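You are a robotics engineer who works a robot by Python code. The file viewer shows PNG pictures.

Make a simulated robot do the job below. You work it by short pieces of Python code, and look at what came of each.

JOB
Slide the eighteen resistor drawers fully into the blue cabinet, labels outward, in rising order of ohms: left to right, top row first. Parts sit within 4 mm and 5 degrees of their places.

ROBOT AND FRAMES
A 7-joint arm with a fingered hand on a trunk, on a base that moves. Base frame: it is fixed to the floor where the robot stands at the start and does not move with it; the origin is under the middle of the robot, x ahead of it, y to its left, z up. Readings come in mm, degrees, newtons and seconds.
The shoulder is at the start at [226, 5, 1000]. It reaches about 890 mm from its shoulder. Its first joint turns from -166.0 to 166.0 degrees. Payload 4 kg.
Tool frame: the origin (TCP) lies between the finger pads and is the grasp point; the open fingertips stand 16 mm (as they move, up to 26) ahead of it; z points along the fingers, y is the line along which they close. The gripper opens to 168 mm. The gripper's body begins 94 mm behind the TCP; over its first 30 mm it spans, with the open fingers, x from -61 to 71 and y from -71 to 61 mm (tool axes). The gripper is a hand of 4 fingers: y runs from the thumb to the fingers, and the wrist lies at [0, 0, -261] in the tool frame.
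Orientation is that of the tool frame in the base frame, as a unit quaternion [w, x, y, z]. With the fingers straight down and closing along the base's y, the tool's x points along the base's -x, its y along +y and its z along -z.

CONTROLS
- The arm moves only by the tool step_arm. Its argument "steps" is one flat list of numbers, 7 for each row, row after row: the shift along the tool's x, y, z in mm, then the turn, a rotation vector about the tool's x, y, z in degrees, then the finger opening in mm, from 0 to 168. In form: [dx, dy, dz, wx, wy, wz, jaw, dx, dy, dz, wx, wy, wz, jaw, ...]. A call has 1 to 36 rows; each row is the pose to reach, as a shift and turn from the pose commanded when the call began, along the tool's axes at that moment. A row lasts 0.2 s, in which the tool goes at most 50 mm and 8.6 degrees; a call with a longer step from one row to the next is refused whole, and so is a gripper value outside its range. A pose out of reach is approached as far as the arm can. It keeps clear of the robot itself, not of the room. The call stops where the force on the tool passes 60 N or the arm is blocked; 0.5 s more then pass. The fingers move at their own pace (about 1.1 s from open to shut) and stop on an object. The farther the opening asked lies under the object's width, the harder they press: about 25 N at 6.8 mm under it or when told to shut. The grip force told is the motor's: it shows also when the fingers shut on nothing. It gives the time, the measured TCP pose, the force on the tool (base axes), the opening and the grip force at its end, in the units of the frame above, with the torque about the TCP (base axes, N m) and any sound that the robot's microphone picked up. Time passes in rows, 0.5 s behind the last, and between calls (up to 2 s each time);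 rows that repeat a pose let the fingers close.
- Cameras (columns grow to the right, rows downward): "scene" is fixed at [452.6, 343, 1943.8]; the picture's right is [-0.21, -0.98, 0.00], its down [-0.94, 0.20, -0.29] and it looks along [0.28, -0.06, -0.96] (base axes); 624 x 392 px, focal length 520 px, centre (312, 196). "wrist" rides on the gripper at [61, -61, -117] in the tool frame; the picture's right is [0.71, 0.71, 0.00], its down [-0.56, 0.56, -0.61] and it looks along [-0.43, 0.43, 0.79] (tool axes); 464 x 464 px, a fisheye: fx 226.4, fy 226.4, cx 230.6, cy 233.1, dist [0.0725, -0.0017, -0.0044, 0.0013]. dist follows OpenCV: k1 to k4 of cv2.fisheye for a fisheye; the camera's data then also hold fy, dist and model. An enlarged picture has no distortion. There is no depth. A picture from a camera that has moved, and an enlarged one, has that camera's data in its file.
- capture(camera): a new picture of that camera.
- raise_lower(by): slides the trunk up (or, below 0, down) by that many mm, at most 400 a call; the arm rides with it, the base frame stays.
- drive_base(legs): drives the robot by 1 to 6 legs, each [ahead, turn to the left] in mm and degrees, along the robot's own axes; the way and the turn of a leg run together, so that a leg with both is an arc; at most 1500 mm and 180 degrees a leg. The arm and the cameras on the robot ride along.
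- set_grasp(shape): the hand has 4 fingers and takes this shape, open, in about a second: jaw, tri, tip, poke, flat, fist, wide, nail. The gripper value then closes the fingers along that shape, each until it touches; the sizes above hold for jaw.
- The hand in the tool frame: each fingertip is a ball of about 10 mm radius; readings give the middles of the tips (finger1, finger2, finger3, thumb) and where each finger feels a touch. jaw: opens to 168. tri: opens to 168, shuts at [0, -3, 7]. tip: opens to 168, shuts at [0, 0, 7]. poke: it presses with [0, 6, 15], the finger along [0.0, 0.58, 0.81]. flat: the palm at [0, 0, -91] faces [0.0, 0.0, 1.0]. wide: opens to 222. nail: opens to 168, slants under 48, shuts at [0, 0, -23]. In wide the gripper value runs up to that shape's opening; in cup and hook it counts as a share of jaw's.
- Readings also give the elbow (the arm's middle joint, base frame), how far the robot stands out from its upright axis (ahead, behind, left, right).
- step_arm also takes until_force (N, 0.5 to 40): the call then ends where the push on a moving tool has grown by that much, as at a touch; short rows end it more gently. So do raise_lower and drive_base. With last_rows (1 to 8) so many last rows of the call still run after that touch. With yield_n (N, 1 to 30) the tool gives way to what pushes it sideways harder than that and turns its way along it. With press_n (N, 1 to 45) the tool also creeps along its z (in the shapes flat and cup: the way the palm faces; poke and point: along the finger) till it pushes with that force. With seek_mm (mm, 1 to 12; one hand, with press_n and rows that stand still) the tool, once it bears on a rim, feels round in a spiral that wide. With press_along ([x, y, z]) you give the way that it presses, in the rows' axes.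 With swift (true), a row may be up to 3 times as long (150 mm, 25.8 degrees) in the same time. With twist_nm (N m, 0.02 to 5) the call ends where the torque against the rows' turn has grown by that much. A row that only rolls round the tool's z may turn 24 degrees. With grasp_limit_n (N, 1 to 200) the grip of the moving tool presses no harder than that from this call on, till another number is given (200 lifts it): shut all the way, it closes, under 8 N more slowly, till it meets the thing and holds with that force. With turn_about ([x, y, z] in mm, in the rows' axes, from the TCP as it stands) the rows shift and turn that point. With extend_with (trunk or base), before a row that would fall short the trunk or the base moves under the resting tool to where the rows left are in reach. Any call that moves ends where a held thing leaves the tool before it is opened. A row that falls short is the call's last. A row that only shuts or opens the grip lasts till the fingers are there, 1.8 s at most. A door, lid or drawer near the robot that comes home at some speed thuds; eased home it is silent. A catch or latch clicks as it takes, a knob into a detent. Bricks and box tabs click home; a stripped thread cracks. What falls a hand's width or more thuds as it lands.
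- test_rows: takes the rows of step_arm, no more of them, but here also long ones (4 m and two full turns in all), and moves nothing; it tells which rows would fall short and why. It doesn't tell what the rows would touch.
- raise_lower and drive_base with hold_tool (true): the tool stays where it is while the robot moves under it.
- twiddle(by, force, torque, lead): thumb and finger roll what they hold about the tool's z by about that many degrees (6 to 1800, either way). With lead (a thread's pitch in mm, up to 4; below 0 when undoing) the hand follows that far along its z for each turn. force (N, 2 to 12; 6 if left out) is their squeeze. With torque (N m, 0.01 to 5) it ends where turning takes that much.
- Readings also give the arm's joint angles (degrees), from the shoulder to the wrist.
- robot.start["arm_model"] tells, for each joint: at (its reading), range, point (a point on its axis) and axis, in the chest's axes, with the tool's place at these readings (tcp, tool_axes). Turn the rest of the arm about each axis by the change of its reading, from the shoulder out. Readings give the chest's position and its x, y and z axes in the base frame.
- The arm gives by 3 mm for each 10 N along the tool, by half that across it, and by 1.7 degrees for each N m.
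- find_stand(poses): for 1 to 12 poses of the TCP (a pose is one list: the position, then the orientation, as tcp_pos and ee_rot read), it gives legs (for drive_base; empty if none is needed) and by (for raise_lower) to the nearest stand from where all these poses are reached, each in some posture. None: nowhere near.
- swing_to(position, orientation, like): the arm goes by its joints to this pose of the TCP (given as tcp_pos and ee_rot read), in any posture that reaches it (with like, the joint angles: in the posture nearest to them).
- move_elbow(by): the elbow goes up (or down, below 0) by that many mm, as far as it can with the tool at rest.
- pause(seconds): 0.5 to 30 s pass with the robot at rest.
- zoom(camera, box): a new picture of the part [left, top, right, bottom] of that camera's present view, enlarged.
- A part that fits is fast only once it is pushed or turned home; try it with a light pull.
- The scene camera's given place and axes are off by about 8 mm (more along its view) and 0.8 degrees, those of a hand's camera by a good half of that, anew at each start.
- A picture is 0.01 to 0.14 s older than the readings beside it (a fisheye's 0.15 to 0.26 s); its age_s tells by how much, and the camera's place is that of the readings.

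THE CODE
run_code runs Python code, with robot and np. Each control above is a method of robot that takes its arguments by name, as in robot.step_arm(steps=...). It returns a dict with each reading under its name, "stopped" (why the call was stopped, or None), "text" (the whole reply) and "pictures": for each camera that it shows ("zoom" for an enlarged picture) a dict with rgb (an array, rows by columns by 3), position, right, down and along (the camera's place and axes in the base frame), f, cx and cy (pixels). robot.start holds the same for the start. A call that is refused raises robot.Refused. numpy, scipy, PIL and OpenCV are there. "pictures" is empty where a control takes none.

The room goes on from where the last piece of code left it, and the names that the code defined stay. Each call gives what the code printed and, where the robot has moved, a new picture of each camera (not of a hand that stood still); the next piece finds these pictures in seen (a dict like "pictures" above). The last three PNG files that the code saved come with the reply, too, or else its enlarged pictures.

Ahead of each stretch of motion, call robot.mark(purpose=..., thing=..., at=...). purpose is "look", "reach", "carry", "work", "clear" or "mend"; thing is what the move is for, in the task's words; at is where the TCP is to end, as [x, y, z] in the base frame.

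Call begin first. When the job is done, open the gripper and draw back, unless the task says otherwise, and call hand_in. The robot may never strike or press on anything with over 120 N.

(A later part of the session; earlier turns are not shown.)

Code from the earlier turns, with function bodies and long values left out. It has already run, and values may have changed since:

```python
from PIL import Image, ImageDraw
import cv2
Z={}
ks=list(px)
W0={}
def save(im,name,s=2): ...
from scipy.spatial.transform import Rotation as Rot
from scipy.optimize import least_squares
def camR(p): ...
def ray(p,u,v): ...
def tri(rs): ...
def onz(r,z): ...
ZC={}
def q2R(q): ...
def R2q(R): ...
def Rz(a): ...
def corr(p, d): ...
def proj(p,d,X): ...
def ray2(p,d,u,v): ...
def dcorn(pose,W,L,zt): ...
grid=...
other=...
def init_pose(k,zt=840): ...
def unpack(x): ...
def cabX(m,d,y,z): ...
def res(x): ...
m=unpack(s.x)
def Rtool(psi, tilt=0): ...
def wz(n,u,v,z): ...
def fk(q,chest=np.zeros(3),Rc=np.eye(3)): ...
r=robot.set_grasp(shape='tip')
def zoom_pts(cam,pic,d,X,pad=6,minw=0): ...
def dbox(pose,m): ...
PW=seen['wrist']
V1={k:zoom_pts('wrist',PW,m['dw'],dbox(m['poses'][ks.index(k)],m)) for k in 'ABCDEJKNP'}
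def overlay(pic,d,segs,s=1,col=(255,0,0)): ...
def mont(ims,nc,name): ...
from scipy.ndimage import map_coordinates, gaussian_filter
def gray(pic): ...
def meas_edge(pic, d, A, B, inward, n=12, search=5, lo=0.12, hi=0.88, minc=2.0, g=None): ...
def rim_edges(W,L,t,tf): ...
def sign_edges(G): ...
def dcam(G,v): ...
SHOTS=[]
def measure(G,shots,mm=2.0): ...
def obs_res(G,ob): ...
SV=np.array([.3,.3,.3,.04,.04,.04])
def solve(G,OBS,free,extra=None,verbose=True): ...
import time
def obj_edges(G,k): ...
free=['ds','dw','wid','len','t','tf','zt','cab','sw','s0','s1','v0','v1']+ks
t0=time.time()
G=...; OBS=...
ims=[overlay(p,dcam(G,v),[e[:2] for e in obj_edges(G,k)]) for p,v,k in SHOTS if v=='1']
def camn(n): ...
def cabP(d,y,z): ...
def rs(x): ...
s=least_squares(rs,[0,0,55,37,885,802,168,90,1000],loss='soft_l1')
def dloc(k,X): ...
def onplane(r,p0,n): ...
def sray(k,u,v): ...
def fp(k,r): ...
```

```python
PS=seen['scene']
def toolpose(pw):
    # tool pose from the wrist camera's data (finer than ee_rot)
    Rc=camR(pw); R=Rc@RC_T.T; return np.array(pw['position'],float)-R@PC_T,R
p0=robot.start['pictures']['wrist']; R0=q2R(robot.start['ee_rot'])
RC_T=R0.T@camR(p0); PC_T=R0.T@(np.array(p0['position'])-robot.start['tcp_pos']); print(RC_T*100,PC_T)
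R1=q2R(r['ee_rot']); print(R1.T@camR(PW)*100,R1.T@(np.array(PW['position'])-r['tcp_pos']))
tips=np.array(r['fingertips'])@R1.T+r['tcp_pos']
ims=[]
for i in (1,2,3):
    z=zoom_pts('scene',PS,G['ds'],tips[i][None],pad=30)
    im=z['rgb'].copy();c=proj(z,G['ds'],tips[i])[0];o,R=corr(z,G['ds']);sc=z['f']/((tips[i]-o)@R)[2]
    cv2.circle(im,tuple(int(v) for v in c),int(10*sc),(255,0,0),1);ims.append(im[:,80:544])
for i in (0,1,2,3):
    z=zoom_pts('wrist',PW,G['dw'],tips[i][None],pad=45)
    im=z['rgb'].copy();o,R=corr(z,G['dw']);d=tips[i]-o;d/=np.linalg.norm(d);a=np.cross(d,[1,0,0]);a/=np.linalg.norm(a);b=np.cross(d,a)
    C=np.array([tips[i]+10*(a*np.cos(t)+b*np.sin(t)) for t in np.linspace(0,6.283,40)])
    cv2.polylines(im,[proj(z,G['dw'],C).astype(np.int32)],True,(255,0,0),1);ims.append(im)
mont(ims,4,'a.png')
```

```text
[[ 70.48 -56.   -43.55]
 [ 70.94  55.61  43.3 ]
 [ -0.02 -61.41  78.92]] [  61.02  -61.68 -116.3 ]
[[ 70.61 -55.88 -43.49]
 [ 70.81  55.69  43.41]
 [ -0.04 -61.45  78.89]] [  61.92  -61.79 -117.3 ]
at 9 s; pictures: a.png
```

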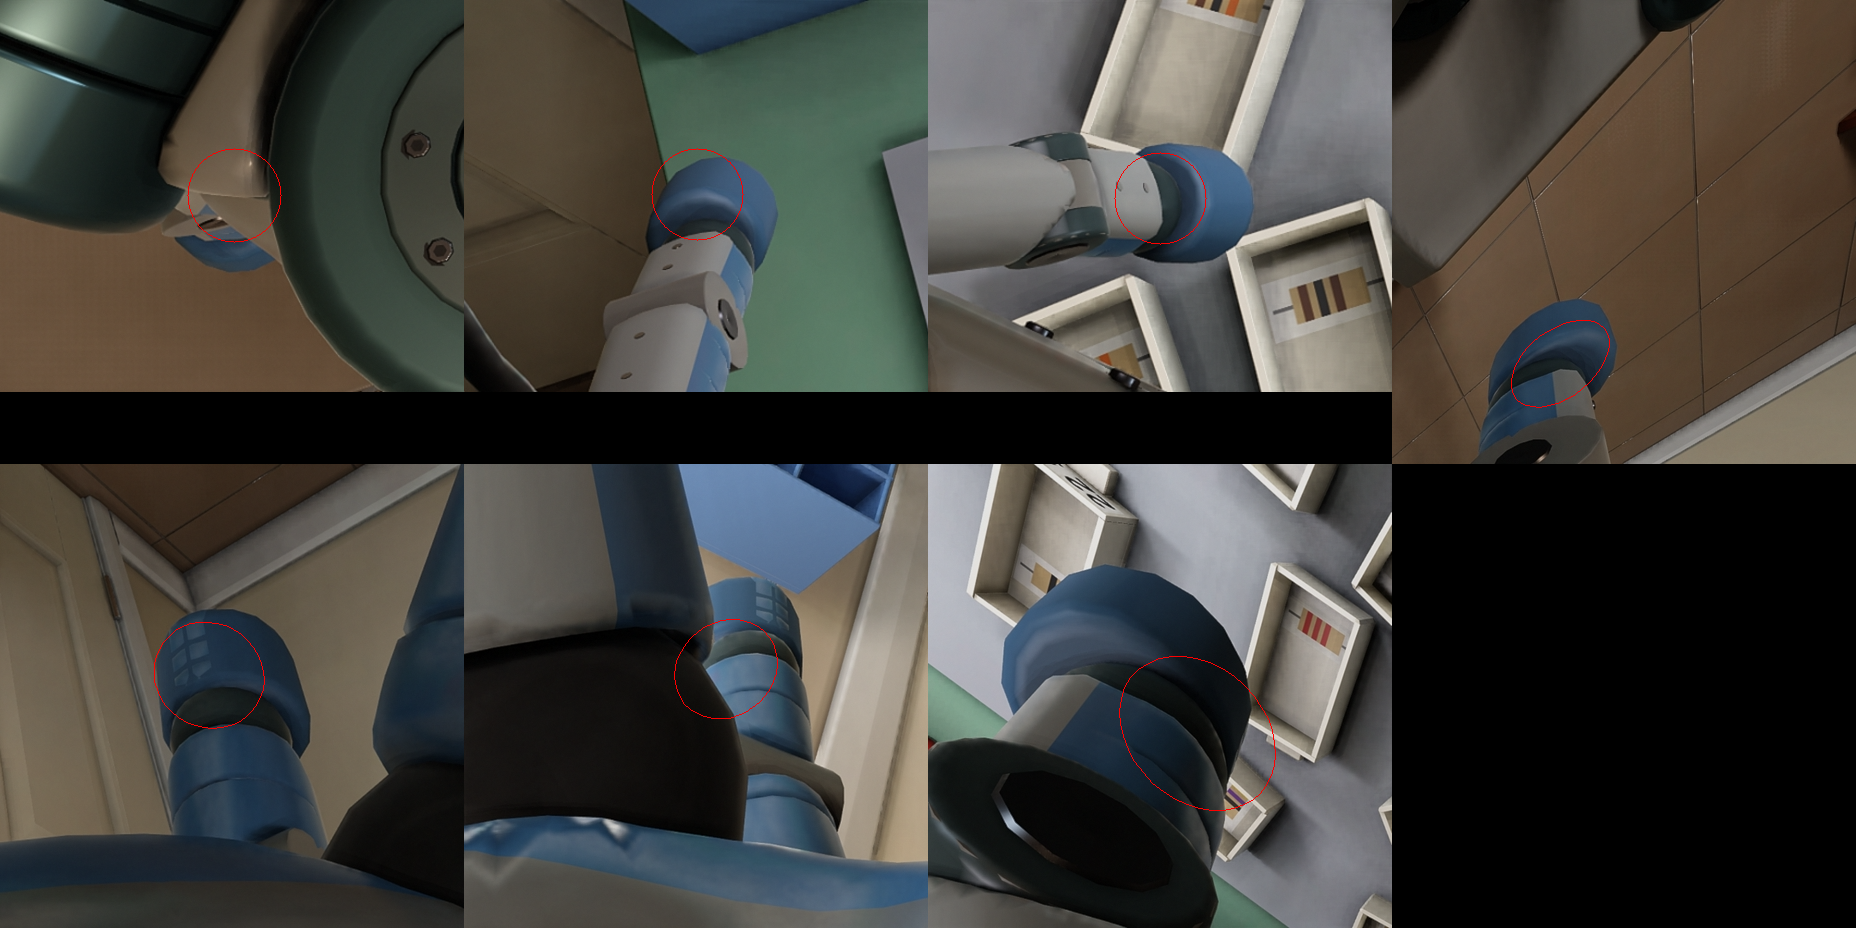

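```python
r1=r
FT=[]
ims=[]
for cam,P_,dk,idx,pad in (('scene',PS,'ds',(1,2),26),('wrist',PW,'dw',(0,1,2,3),50)):
    for i in idx:
        tl=np.array(r1['fingertips'][i]); rad=np.r_[tl[:2]/np.linalg.norm(tl[:2]),0]
        dirn=tl-(rad*45+[0,0,-93]);dirn/=np.linalg.norm(dirn)
        cw=tips[i]+R1@dirn*4
        z=zoom_pts(cam,P_,G[dk],cw[None],pad=pad)
        im=z['rgb'].astype(float);bl=gaussian_filter((im[...,2]-im[...,0])/(im.sum(2)/3+15),0.8)
        c=proj(z,G[dk],cw)[0];dd=proj(z,G[dk],cw+R1@dirn)[0]-c;a0=np.arctan2(dd[1],dd[0])
        pts=[]
        for a in a0+np.radians(np.arange(-100,101,8)):
            rr=np.arange(0,200,.5);u=np.array([np.cos(a),np.sin(a)]);Q=c+rr[:,None]*u-.5
            pr=map_coordinates(bl,[Q[:,1],Q[:,0]],order=1,cval=0)
            ins=np.where(pr>0.38)[0]
            if len(ins)==0: continue
            j=ins[0]
            while j<len(pr)-1 and pr[j]>0.30: j+=1
            pts.append(c+rr[j]*u)
        FT.append((cam,i,z,np.array(pts)))
        o=z['rgb'].copy()
        for n,p in enumerate(pts): cv2.circle(o,(int(p[0]),int(p[1])),2,(255,255,0) if n%5 else (255,0,0),-1)
        ims.append(o if cam=='wrist' else o[:,80:544])
mont(ims,3,'a.png')
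```

```text
at 9 s; pictures: a.png
```

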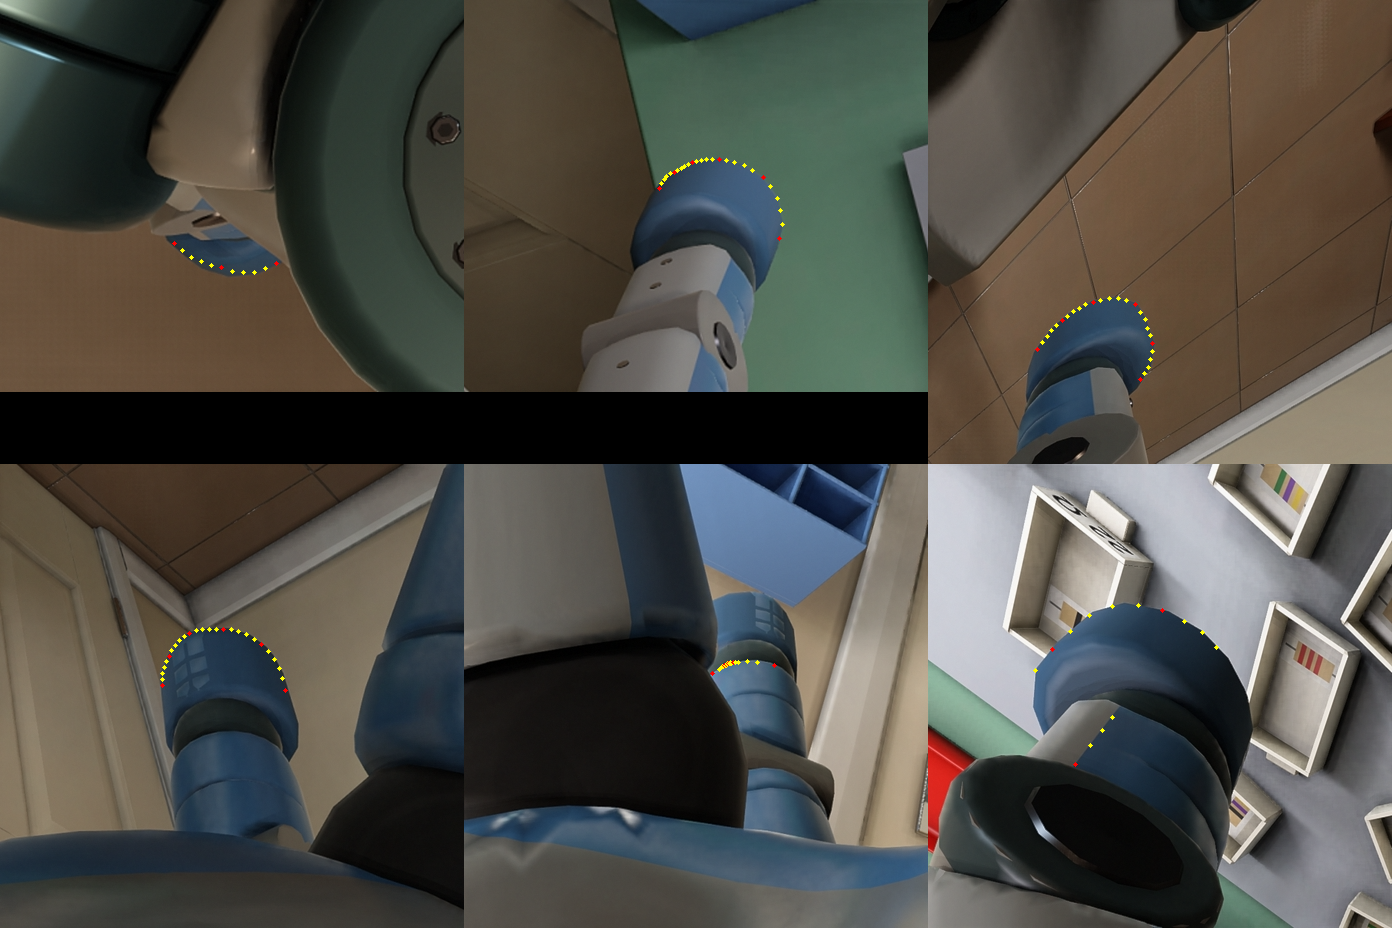

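```python
def trace(z,c,a0,span=115):
    im=z['rgb'].astype(float);bl=gaussian_filter((im[...,2]-im[...,0])/(im.sum(2)/3+15),0.8);pts=[]
    for a in np.radians(a0+np.arange(-span,span+1,8)):
        rr=np.arange(0,200,.5);u=np.array([np.cos(a),np.sin(a)]);Q=np.array(c)+rr[:,None]*u-.5
        pr=map_coordinates(bl,[Q[:,1],Q[:,0]],order=1,cval=0);j=0
        while j<len(pr)-1 and pr[j]>0.28: j+=1
        pts.append(np.array(c)+rr[j]*u)
    return np.array(pts)
zt_=zoom_pts('scene',PS,G['ds'],tips[3][None],pad=30)
FT2=[('scene',2,FT[1][2],trace(FT[1][2],(716-464+80,190),-68,120)),
     ('scene',3,zt_,trace(zt_,(1225-928+80,205),0,115)),
     ('wrist',0,FT[2][2],trace(FT[2][2],(1100-928,322),-70,115)),
     ('wrist',1,FT[3][2],trace(FT[3][2],(228,675-464),-100,115)),
     ('wrist',2,FT[4][2],trace(FT[4][2],(748-464,622-464),-85,85)),
     ('wrist',3,FT[5][2],trace(FT[5][2],(1160-928,640-464),-70,115))]
def capres(H,ft):
    cam,i,z,pts=ft
    d=H['ds'] if cam=='scene' else dcam(H,'1')
    o,R=corr(z,d);D=np.c_[(pts[:,0]-z['cx'])/z['f'],(pts[:,1]-z['cy'])/z['f'],np.ones(len(pts))]@R.T;D/=np.linalg.norm(D,axis=1)[:,None]
    tl=np.array(r1['fingertips'][i]); rad=np.r_[tl[:2]/np.linalg.norm(tl[:2]),0]
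    cp=H['cap'];an=np.radians(cp[4] if i in(1,3) else cp[5]);dirn=rad*np.sin(an)+np.array([0,0,np.cos(an)])
    ss=np.linspace(0,1,9);C=(tl+(cp[0]-ss*cp[1])[:,None]*dirn)@R1.T+np.array(r1['tcp_pos'])+H['tn']
    rad_=cp[2]+ss*(cp[3]-cp[2])
    return (np.linalg.norm(np.cross((C-o)[None],D[:,None]),axis=2)-rad_).min(1)
G['cap']=np.array([3,8,10,13,26,43.]);G['tn']=np.zeros(3)
def extra(H):
    r_=np.concatenate([capres(H,f) for f in FT2])/0.8
    return np.r_[r_/np.sqrt(1+np.abs(r_)),H['tn']/0.5,(H['cap']-[2,8,10,13,26,43])/[5,4,2,2,6,6]]
G2=G
for _ in range(2): G2=solve(G2,OBS,free+['cap','tn'],extra)
print([np.round(np.median(np.abs(capres(G2,f))),2) for f in FT2])
ims=[]
for cam,i,z,pts in FT2:
    o=z['rgb'].copy()
    for p,e in zip(pts,capres(G2,(cam,i,z,pts))): cv2.circle(o,(int(p[0]),int(p[1])),2,(255,255,0) if abs(e)<.6 else (255,0,0),-1)
    ims.append(o if cam=='wrist' else o[:,80:544])
mont(ims,3,'a.png')
```

```text
n 2807 median 0.4016292738212329
ds [-0.65  3.32 -7.86 -0.32 -1.    0.14] [0.89 1.04 0.99 0.06 0.04 0.05]
dw [-0.11  5.55  4.7  -0.4  -0.13 -0.22] [0.62 0.68 0.76 0.04 0.05 0.05]
wid 49.99 0.06
len 84.62 0.11
t 3.07 0.02
tf 2.91 0.03
zt 843.67 1.01
cab [896.9  566.13   6.92] [0.85 0.76 0.06]
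sw 99.87 0.15
s0 840.21 1.06
s1 876.33 1.03
v0 [ 0.08  0.16  0.17 -0.02  0.01 -0.04] [0.28 0.28 0.27 0.03 0.03 0.03]
v1 [-0.08 -0.08 -0.14  0.02 -0.02  0.04] [0.28 0.28 0.27 0.03 0.03 0.03]
cap [-2.26  6.62 10.77 14.19 -8.13 61.  ] [1.75 1.77 1.08 0.28 3.22 3.87]
tn [-0.17 -0.15 -0.09] [0.49 0.49 0.49]
n 2807 median 0.4037500622979045
ds [-0.56  3.33 -7.98 -0.32 -1.    0.14] [0.89 1.04 1.01 0.06 0.04 0.05]
dw [-0.09  5.56  4.57 -0.4  -0.13 -0.22] [0.62 0.69 0.78 0.04 0.05 0.05]
wid 49.99 0.06
len 84.62 0.11
t 3.07 0.02
tf 2.91 0.03
zt 843.77 1.04
cab [896.85 566.06   6.92] [0.85 0.76 0.06]
sw 99.87 0.15
s0 840.32 1.08
s1 876.45 1.05
v0 [ 0.08  0.15  0.16 -0.02  0.01 -0.04] [0.28 0.28 0.27 0.03 0.03 0.03]
v1 [-0.08 -0.07 -0.14  0.02 -0.02  0.03] [0.28 0.28 0.27 0.03 0.03 0.03]
cap [-2.96  5.99 11.2  14.22 -8.7  60.48] [1.74 1.72 1.05 0.28 3.17 3.92]
tn [-0.17 -0.15 -0.09] [0.49 0.49 0.49]
[np.float64(0.54), np.float64(0.85), np.float64(0.31), np.float64(0.84), np.float64(0.7), np.float64(0.17)]
at 9 s; pictures: a.png
```

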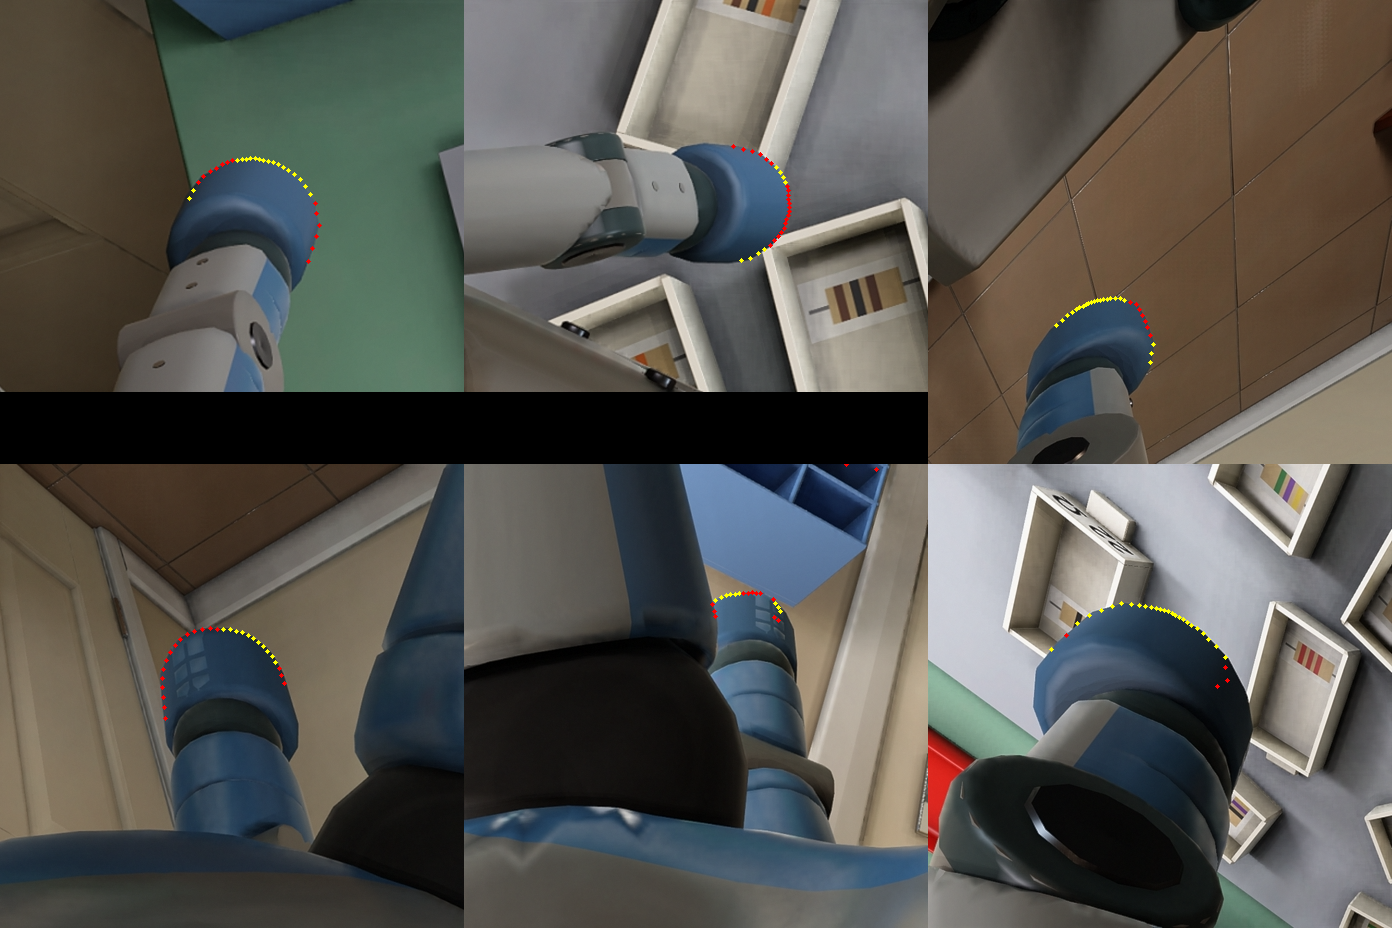

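```python
G=G2
CAB=dict(d0=0.4,y0=-0.2,pu=55.4,pz=37.4,z0=885.34-841.78,tab=803-841.78,hw=168,D=90.4,top=998.84-841.78)  # heights from the rim level
SLOT={k:(c,2-r_) for r_,row in enumerate(['QPOBLG','HKMJRA','EFINCD']) for c,k in enumerate(row)}  # (column, level from bottom)
NAME=dict(Q='10 Ω',P='22 Ω',O='47 Ω',B='100 Ω',L='220 Ω',G='470 Ω',H='1 kΩ',K='2.2 kΩ',M='4.7 kΩ',J='10 kΩ',R='22 kΩ',A='47 kΩ',E='100 kΩ',F='220 kΩ',I='470 kΩ',N='1 MΩ',C='2.2 MΩ',D='4.7 MΩ')
def boxd(P,lo,hi):
    q=np.maximum(lo-P,P-hi); return np.linalg.norm(np.maximum(q,0),axis=-1)+np.minimum(q.max(-1),0)
DB=[(np.array(a,float),np.array(b,float)) for a,b in [((0,-25,-32),(3,25,0)),((82,-25,-32),(85,25,0)),((0,22,-32),(85,25,0)),((0,-25,-32),(85,-22,0)),((0,-25,-32),(85,25,-29)),((-13,-11,-32),(0,11,-25))]]
def drawerd(P,k):
    Q=(P-np.r_[G[k][:2],G['zt']])@Rz(G[k][2]); return np.min([boxd(Q,a,b) for a,b in DB],0)
def cabd(P):
    Q=(P-np.r_[G['cab'][:2],G['zt']])@Rz(G['cab'][2]); return boxd(Q,np.array([-1,-168,-40.]),np.array([91,168,157.5]))
def finger(rad,tip):
    rad=np.array(rad,float);b=rad*45+[0,0,-93];tip=np.array(tip,float);d=(tip-b)/np.linalg.norm(tip-b)
    S=[np.r_[tip,10.5],np.r_[tip-8*d,14]]+[np.r_[tip-s*d,13.5] for s in range(20,112,10)]
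    return np.array(S)
def tipz(r_): return -93+np.sqrt(110.5**2-(r_-45)**2)-max(0,(45-r_)/35)*4.5
def spheres(gap):
    rr=gap/2+10
    side=np.vstack([finger([s,0,0],[s*121,0,-10]) for s in (1,-1)])
    pinch=np.vstack([finger([0,s,0],[0,s*rr,tipz(rr)]) for s in (1,-1)])
    body=np.array([[40*np.cos(a),40*np.sin(a),-112,21] for a in np.radians(np.arange(0,360,30))]+[[61,-61,-125,24]])
    return side,pinch,body
def Rroll(psi,roll): return Rtool(psi)@Rot.from_euler('y',roll,degrees=True).as_matrix()
def grasp_pose(k,roll=0,depth=8,lat=0):
    R=Rroll(G[k][2],roll);c=np.r_[G[k][:2],G['zt']]+Rz(G[k][2])@np.array([1.5,lat,-depth])
    return c-R@np.array([0,0,7.]),R
def clear(k,roll,depth=8,lat=0):
    p,R=grasp_pose(k,roll,depth,lat);side,pinch,body=spheres(20);S=np.vstack([side,pinch,body]);P=S[:,:3]@R.T+p
    out={j:(drawerd(P,j)-S[:,3]).min() for j in ks if j!=k}
    out['cab']=(cabd(P)-S[:,3]).min();out['mat']=(P[:,2]-S[:,3]).min()-(G['zt']-32)
    return out
rolls=[-8,-6,-4,-2,0,2,4,6,8]
CL={(k,ro):clear(k,ro) for k in ks for ro in rolls}
for k in ks:
    print(k,SLOT[k],{j:round(v,1) for j,v in CL[k,0].items() if v<12},'| -6',{j:round(v,1) for j,v in CL[k,-6].items() if v<6},'| +6',{j:round(v,1) for j,v in CL[k,6].items() if v<6})
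```

```text
A (5, 1) {'B': np.float64(8.6), 'C': np.float64(0.1), 'mat': np.float64(9.1)} | -6 {} | +6 {'B': np.float64(3.5), 'C': np.float64(-6.0)}
B (3, 2) {'A': np.float64(8.7), 'C': np.float64(5.4), 'mat': np.float64(9.1)} | -6 {'A': np.float64(3.5)} | +6 {'C': np.float64(0.5)}
C (4, 0) {'A': np.float64(0.0), 'B': np.float64(5.3), 'D': np.float64(-0.1), 'E': np.float64(2.0), 'mat': np.float64(9.1)} | -6 {'A': np.float64(-6.2), 'B': np.float64(0.3)} | +6 {'D': np.float64(-10.8), 'E': np.float64(-3.0)}
D (5, 0) {'C': np.float64(3.8), 'F': np.float64(-1.4), 'mat': np.float64(9.1)} | -6 {'C': np.float64(-3.8)} | +6 {'F': np.float64(-11.3)}
E (0, 0) {'C': np.float64(10.4), 'mat': np.float64(9.1)} | -6 {} | +6 {}
F (1, 0) {'D': np.float64(-1.4), 'E': np.float64(5.3), 'G': np.float64(8.6), 'H': np.float64(0.9), 'mat': np.float64(9.1)} | -6 {'D': np.float64(-11.0), 'E': np.float64(0.2)} | +6 {'G': np.float64(3.4), 'H': np.float64(-5.7)}
G (5, 2) {'E': np.float64(-0.2), 'F': np.float64(8.6), 'I': np.float64(4.8), 'mat': np.float64(9.1)} | -6 {'E': np.float64(-6.5), 'F': np.float64(3.5)} | +6 {'I': np.float64(0.7)}
H (0, 1) {'I': np.float64(11.8), 'L': np.float64(-1.5), 'mat': np.float64(9.1)} | -6 {} | +6 {'L': np.float64(-11.3)}
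I (2, 0) {'G': np.float64(5.9), 'mat': np.float64(9.1)} | -6 {'G': np.float64(2.3)} | +6 {}
J (3, 1) {'A': np.float64(1.8), 'C': np.float64(0.2), 'mat': np.float64(9.1)} | -6 {'A': np.float64(2.2)} | +6 {'A': np.float64(1.1), 'C': np.float64(-10.2)}
K (1, 1) {'J': np.float64(6.1), 'O': np.float64(6.0), 'P': np.float64(1.1), 'mat': np.float64(9.1)} | -6 {'O': np.float64(5.5), 'P': np.float64(-9.0)} | +6 {'J': np.float64(2.7)}
L (4, 2) {'G': np.float64(4.9), 'Q': np.float64(6.1), 'mat': np.float64(9.1)} | -6 {'G': np.float64(-1.5)} | +6 {'Q': np.float64(0.2)}
M (2, 1) {'mat': np.float64(9.1)} | -6 {} | +6 {}
N (3, 0) {'J': np.float64(-0.7), 'cab': np.float64(-12.1), 'mat': np.float64(9.1)} | -6 {'cab': np.float64(-13.2)} | +6 {'J': np.float64(-10.9), 'cab': np.float64(-9.7)}
O (2, 2) {'K': np.float64(9.5), 'P': np.float64(3.2), 'cab': np.float64(10.6), 'mat': np.float64(9.1)} | -6 {'K': np.float64(5.1), 'P': np.float64(2.7)} | +6 {'P': np.float64(3.7)}
P (1, 2) {'K': np.float64(3.2), 'L': np.float64(-1.5), 'mat': np.float64(9.1)} | -6 {'K': np.float64(-3.3)} | +6 {'L': np.float64(-11.9)}
Q (0, 2) {'L': np.float64(-0.7), 'mat': np.float64(9.1)} | -6 {} | +6 {'L': np.float64(-7.7)}
R (4, 1) {'M': np.float64(-1.1), 'Q': np.float64(11.6), 'mat': np.float64(9.1)} | -6 {} | +6 {'M': np.float64(-10.3)}
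at 9 s; pictures: none, as the robot has not moved
```

```python
def best(k,rem):
    if k=='N': return (9,0)
    b=None
    for ro in sorted(rolls,key=abs):
        c=min([v for j,v in CL[k,ro].items() if j in rem or j=='cab']+[12])
        sc=min(c,8)-abs(ro)*0.45
        if b is None or sc>b[0]+1e-9: b=(sc,ro,c)
    return b
from functools import lru_cache
cols=[[k for lv in range(3) for k in ks if SLOT[k]==(c,lv)] for c in range(6)]
@lru_cache(None)
def plan(st):
    if sum(st)==18: return (0,())
    rem={k for c in range(6) for k in cols[c][st[c]:]};o=None
    for c in range(6):
        if st[c]==3 or (sum(st)==0 and c!=0): continue
        k=cols[c][st[c]];b=best(k,rem-{k});s2=list(st);s2[c]+=1
        v,seq=plan(tuple(s2));v=v+(8-min(b[0],8))**2+0.01*st[c]*(18-sum(st))
        if o is None or v<o[0]: o=(v,((k,b[1],round(float(b[-1]),1)),)+seq)
    return o
print(plan((0,)*6))
def state(r): return np.array(r['tcp_pos'],float),q2R(r['ee_rot'])
def rows_to(p0,R0,way):
    out=[]
    for p,R,g in way: out+=list(R0.T@(p-p0))+list(np.degrees(Rot.from_matrix(R0.T@R).as_rotvec()))+[g]
    return [float(v) for v in out]
p,R=state(r1)
pg,Rg=grasp_pose('E')
print(pg)
t=robot.test_rows(steps=rows_to(p,R,[(pg+[0,0,50],Rg,20),(pg,Rg,20),(pg+[0,0,75],Rg,20),(cabP(-110,138,920),Rtool(6.9),20),(cabP(-58,138,920),Rtool(6.9),20),(cabP(-38,138,996),Rtool(6.9),20),(cabP(-38,138,1020),Rtool(6.9),20)]));print(t['text'])
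```

```text
(np.float64(47.75720187235047), (('E', 0, 10.4), ('I', 2, 9.0), ('N', 0, 0.0), ('H', -6, 11.1), ('F', 4, 5.5), ('D', 4, 9.8), ('C', 4, 8.2), ('M', 0, 12.0), ('R', 0, 11.6), ('A', 0, 8.6), ('J', 0, 12.0), ('K', 4, 6.2), ('B', 0, 12.0), ('G', 0, 12.0), ('L', -2, 9.0), ('Q', 0, 12.0), ('P', 0, 12.0), ('O', 0, 10.6)))
[543.89 273.17 842.77]
every row is in reach
fingertips at the last pose, as now bent (base frame): [[828.0, 820.0, 1031.0], [935.0, 710.0, 1014.0], [857.0, 578.0, 1031.0], [750.0, 688.0, 1014.0]]
at 9 s; pictures: scene, wrist
```

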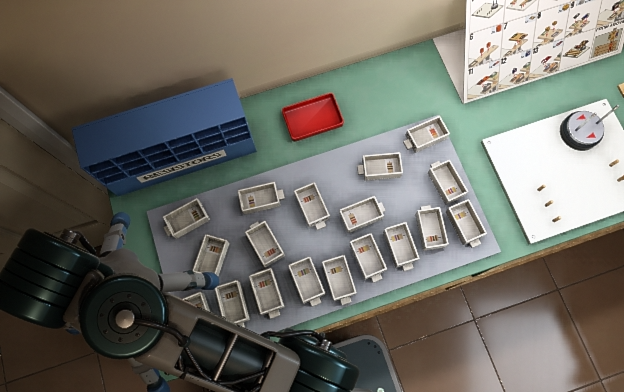

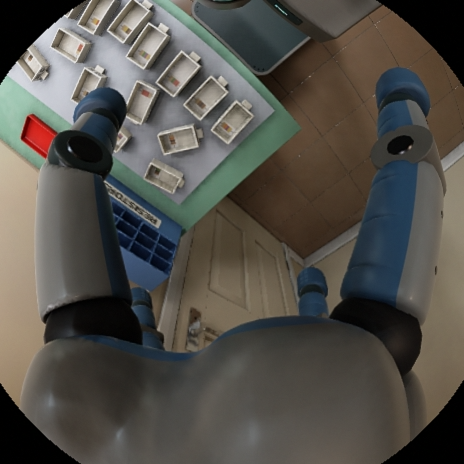

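```python
from scipy.spatial.transform import Slerp
ST={'r':r1}
CMD=[*state(r1)]
LOG=[]
def bez(C,t):
    C=[np.array(c,float) for c in C]
    while len(C)>1: C=[(1-t)*a+t*b for a,b in zip(C[:-1],C[1:])]
    return C[0]
def sm(x): x=np.clip(x,0,1); return x*x*(3-2*x)
def curve(P,Rf,gf,vmax=46,wmax=8.0,ein=True,eout=True,nmin=2):
    # P(t), Rf(t), gf(t) on 0..1 -> rows at even pace with eased ends
    ts=np.linspace(0,1,300);X=np.array([P(t) for t in ts]);Rs=Rot.from_matrix(np.array([Rf(t) for t in ts]))
    c=np.maximum(np.linalg.norm(np.diff(X,axis=0),axis=1)/vmax,np.degrees((Rs[:-1].inv()*Rs[1:]).magnitude())/wmax)+1e-9
    s=np.r_[0,np.cumsum(c)];S=s[-1]
    for n in range(nmin,80):
        w=np.ones(n)
        if ein: w[0]*=.45; 
        if ein and n>3: w[1]*=.85
        if eout: w[-1]*=.3
        if eout and n>3: w[-2]*=.7
        if w.max()*S/w.sum()<=1.0: break
    tt=np.interp(np.cumsum(w)*S/w.sum(),s,ts)
    return [(P(t),Rf(t),float(gf(t))) for t in tt]
def rotf(Ra,Rb,a=0,b=1):
    s=Slerp([0,1],Rot.from_matrix([Ra,Rb])); return lambda t:s(np.clip((t-a)/(b-a),0,1)).as_matrix()
def run(way,show=True,**kw):
    r=robot.step_arm(steps=rows_to(CMD[0],CMD[1],way),**kw); ST['r']=r
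    if r['stopped']: CMD[:]=state(r)
    else: CMD[:]=[np.array(way[-1][0]),np.array(way[-1][1])]
    p,R=state(r)
    if show: print('t',r['t'],'stop',r['stopped'],'tcp',p,'err',p-way[-1][0],np.degrees(Rot.from_matrix(R@way[-1][1].T).as_rotvec()),'F',r['ft_force'],'gap',r['finger_gap'],r['finger_force'],'q',r['joint angles'],[ (k,r[k]) for k in r if k not in robot.start and k!='pictures'])
    return r
def test(way):
    t=robot.test_rows(steps=rows_to(CMD[0],CMD[1],way))['text']; return t
pg,Rg=grasp_pose('E');ph=pg+[0,0,45]
p0,R0=CMD
way=curve(lambda t:bez([p0,p0+[60,-120,-90],ph+[30,20,140],ph],t),rotf(R0,Rg,0,.9),lambda t:168+(20-168)*sm(t/.7))
print(len(way),test(way))
robot.mark(purpose='reach',thing='100 kΩ drawer',at=[float(v) for v in pg])
r=run(way); print(r['text']); print(r['pictures'].keys())
```

```text
15 every row is in reach
fingertips at the last pose, as now bent (base frame): [[533.0, 395.0, 899.0], [636.0, 282.0, 882.0], [553.0, 152.0, 899.0], [451.0, 266.0, 882.0]]
t 12.4 stop None tcp [543.7 272.8 888.6] err [-0.19 -0.37  0.83] [ 0.   0.  -0.2] F [-0.8, 0.5, 0.3] gap 22.4 0.1 q [65.6, -75.1, -8.2, 147.8, 0.0, 40.4, 11.0] [("joints allow a turn about the tool's z of", [160.0, -180.0])]
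t: 12.4
tcp_pos: [543.7, 272.8, 888.6]
ee_rot: [0.0, 0.678, 0.735, 0.0]
ft_force: [-0.8, 0.5, 0.3]
wrist_torque: [0.0, -0.01, 0.02]
finger_gap: 22.4
finger_force: 0.1
shape: tip
fingertips: [[124.6, -0.2, -12.9], [-0.1, 19.1, 6.5], [-123.7, 0.3, -13.3], [-0.1, -18.9, 5.8]]
joint angles: [65.6, -75.1, -8.2, 147.8, 0.0, 40.4, 11.0]
elbow: [339.9, 215.4, 1342.7]
joints allow a turn about the tool's z of: [160.0, -180.0]
trunk travel left (down, up): [-564.0, 26.0]
robot x, y, heading: [193.5, 351.5, 6.0]
stands out: [407.0, 262.0, 267.0, 267.0]
chest position: [196.2, 352.9, 1079.1]
chest axes: [[0.9943, 0.1062, 0.0], [-0.1062, 0.9943, 0.0], [0.0, 0.0, 1.0]]
dict_keys([])
at 12 s; pictures: scene, wrist
```

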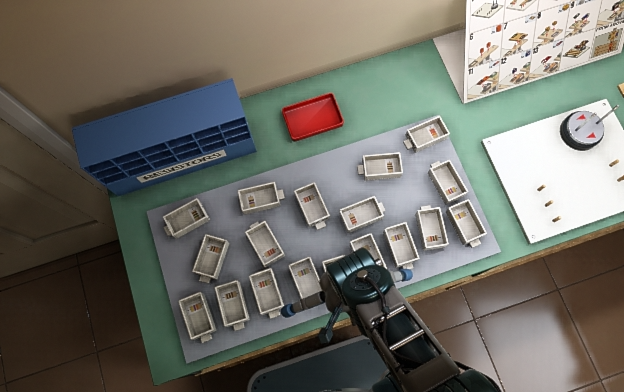

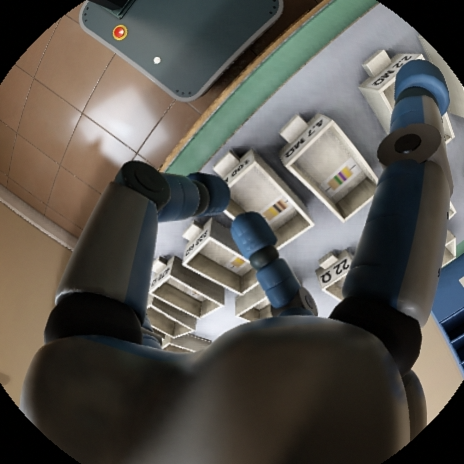

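```python
r2=r;PW2=seen['wrist'];PS2=seen['scene']
p2,R2=state(r2);print(R2.T@(np.array(PW2['position'])-p2), np.degrees(Rot.from_matrix(RC_T.T@R2.T@camR(PW2)).as_rotvec()))
def kbox(k):
    c=dcorn(G[k],50,85,G['zt']); return np.vstack([c,c-[0,0,10]])
V2={k:zoom_pts('wrist',PW2,G['dw'],kbox(k)) for k in 'DECPF'}
SH2=[(V2[k],'2',k) for k in 'DE']
OBS1=measure(G,SHOTS,1.0)
H=dict(G)
for mm in (5,2,1):
    O2=measure(H,SH2,mm); H=solve(H,OBS1+O2,free+['v2'],verbose=mm==1)
ims=[overlay(V2[k],dcam(H,'2'),[e[:2] for e in obj_edges(H,k)]) for k in 'DECPF']
mont(ims,3,'a.png')
ZF=robot.zoom(camera='wrist',box=[90,140,330,350])['pictures']['zoom'];save(ZF['rgb'],'b.png')
ZS=robot.zoom(camera='scene',box=[275,250,420,350])['pictures']['zoom'];save(ZS['rgb'],'c.png')
```

```text
[  61.34  -62.56 -116.5 ] [-0.04  0.27 -0.32]
n 2912 median 0.42408122976909224
ds [-1.06  4.   -5.51 -0.34 -1.07  0.11] [0.86 1.46 2.92 0.06 0.05 0.07]
dw [ 0.61  4.03  8.44 -0.42 -0.07 -0.22] [0.38 1.83 2.36 0.04 0.06 0.06]
wid 50.13 0.05
len 84.83 0.08
t 3.07 0.01
tf 2.9 0.03
zt 838.05 3.0
cab [898.17 568.79   6.93] [0.67 0.71 0.08]
sw 100.21 0.12
s0 834.43 3.02
s1 870.68 3.01
v0 [-0.03 -0.27  0.05  0.02 -0.01 -0.06] [0.29 0.25 0.27 0.03 0.03 0.03]
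v1 [ 0.05  0.13  0.16  0.01 -0.01  0.02] [0.3  0.28 0.24 0.03 0.03 0.03]
v2 [-0.01  0.2  -0.16 -0.04  0.01  0.03] [0.3  0.29 0.28 0.04 0.04 0.04]
at 12 s; pictures: a.png, b.png, c.png
```

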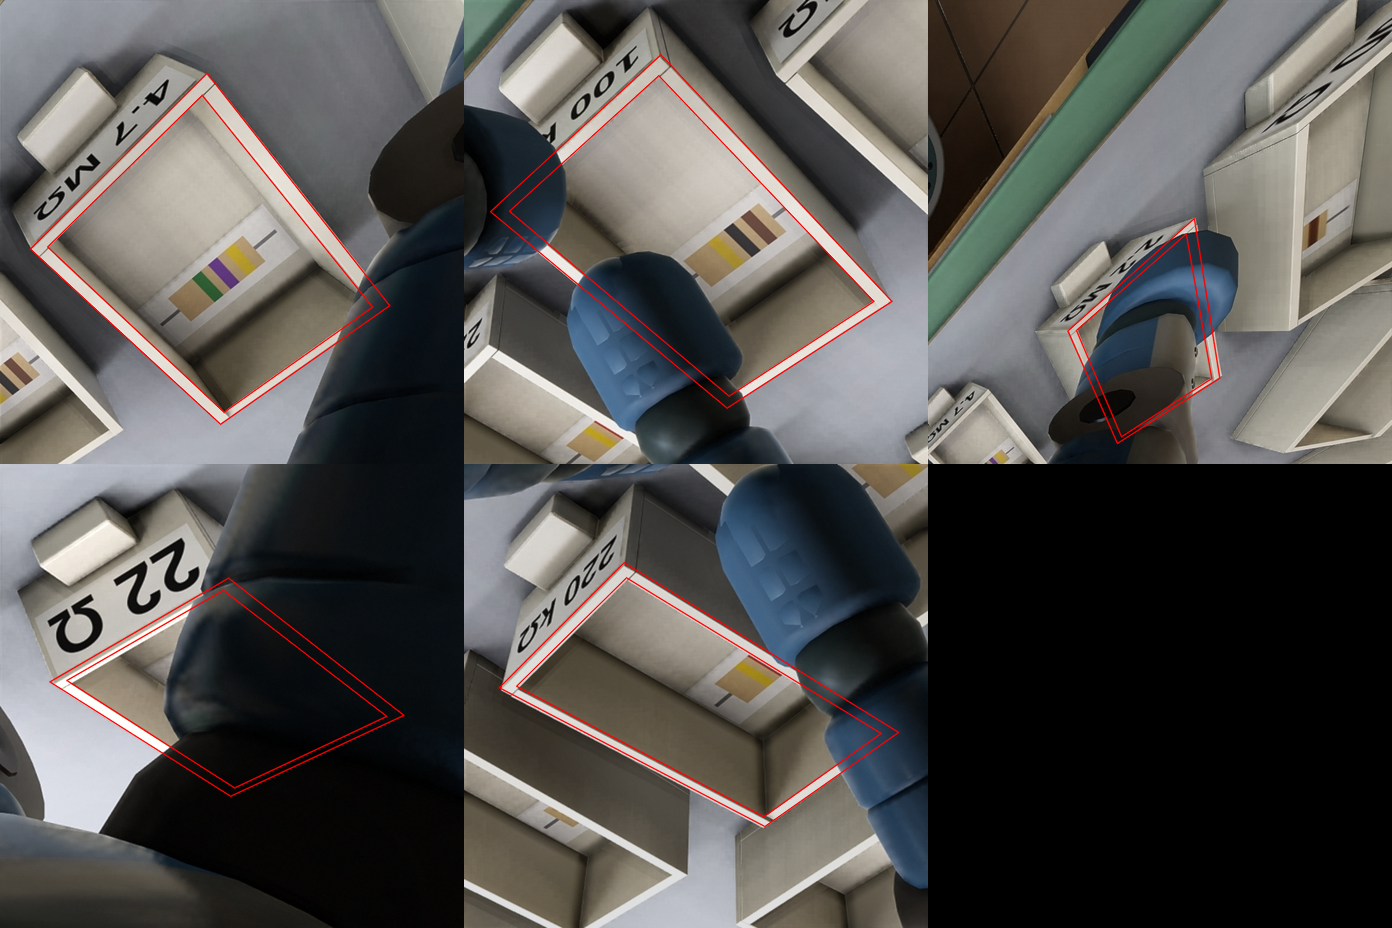

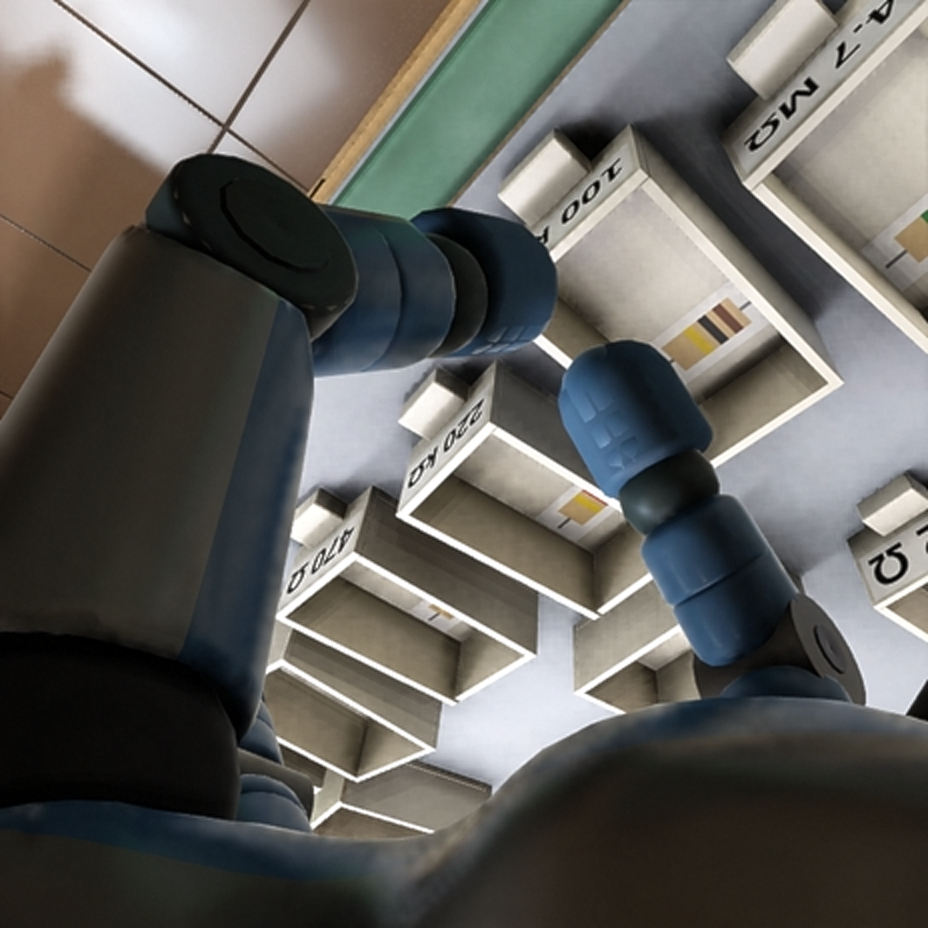

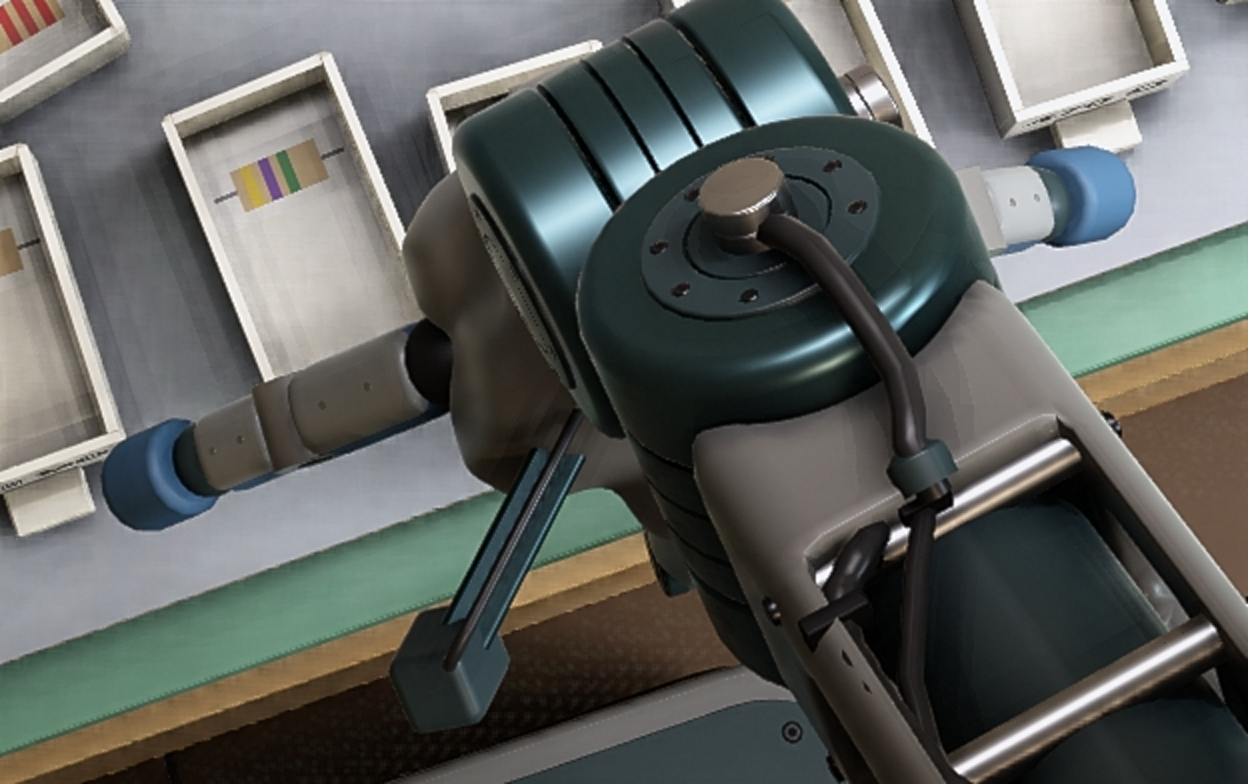

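```python
c=robot.capture(camera='wrist'); print(c['text']); print(c['pictures']['wrist']['position'],PW2['position'],c['pictures']['wrist']['right'],PW2['right'])
G=H
def toolray(z,v,u_,v_):
    o,d=ray2(z,dcam(G,v),u_,v_); pt,Rt=toolpose(z); return Rt.T@(o-pt),Rt.T@d
def sym(a,b):
    ra,rb=toolray(ZF,'2',a[0]/2,a[1]/2),toolray(ZF,'2',b[0]/2,b[1]/2)
    s=least_squares(lambda x:np.r_[np.cross(np.array([x[0],-x[1],x[2]])-ra[0],ra[1]),np.cross(x-rb[0],rb[1])],[10,50,-30]);return s.x,np.abs(s.fun).max()
print('cam',toolray(ZF,'2',0,0)[0])
print('knee',sym((275,222),(828,648)))
print('neck',sym((462,295),(668,490)))
print('cap',sym((492,283),(632,410)))
for q in [(275,222),(462,295),(492,283),(828,648),(668,490),(632,410)]:
    rr=toolray(ZF,'2',q[0]/2,q[1]/2);print(q,onplane(rr,np.zeros(3),np.array([1.,0,0])),onplane(rr,np.array([12.,0,0]),np.array([1.,0,0])))
# outlines of the two pinch fingers laid on the plane x=0
def onx0(z,v,ext=(-90,90,-110,30),s=5):
    pt,Rt=toolpose(z);yy,zz=np.meshgrid(np.arange(ext[0],ext[1],1/s),np.arange(ext[2],ext[3],1/s))
    X=np.c_[0*yy.ravel(),yy.ravel(),zz.ravel()]@Rt.T+pt;P=proj(z,dcam(G,v),X)-.5
    im=cv2.remap(z['rgb'],P[:,0].reshape(yy.shape).astype(np.float32),P[:,1].reshape(yy.shape).astype(np.float32),cv2.INTER_CUBIC)
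    for y in range(ext[0],ext[1],10): cv2.line(im,((y-ext[0])*s,0),((y-ext[0])*s,im.shape[0]),(255,0,0) if y%50==0 else (90,90,0),1)
    for y in range(ext[2],ext[3],10): cv2.line(im,(0,(y-ext[2])*s),(im.shape[1],(y-ext[2])*s),(255,0,0) if y%50==0 else (90,90,0),1)
    return im
Image.fromarray(onx0(ZF,'2')).save('a.png')
```

```text
taken
[ 476.4  328.9 1005.1] [ 476.4  328.9 1005.1] [0.64 0.76 0.  ] [0.64 0.76 0.  ]
cam [  55.48  -55.32 -112.36]
knee (array([ 10.96,  53.34, -39.3 ]), np.float64(0.31391541910458187))
neck (array([  3.83,  26.19, -14.38]), np.float64(1.848220325143437))
cap (array([ 1.99, 19.14,  3.01]), np.float64(0.6386694511334667))
(275, 222) [  0.   -52.84 -20.55] [ 12.   -53.38 -40.41]
(462, 295) [ -0.   -23.04  -2.56] [ 12.   -30.02 -26.31]
(492, 283) [  0.   -17.37   8.95] [ 12.   -25.58 -17.29]
(828, 648) [  0.    79.28 -22.05] [ 12.    50.17 -41.59]
(668, 490) [  0.    29.37 -11.38] [ 12.    11.06 -33.22]
(632, 410) [ 0.   21.04  5.68] [ 12.     4.52 -19.85]
at 12 s; pictures: a.png
```

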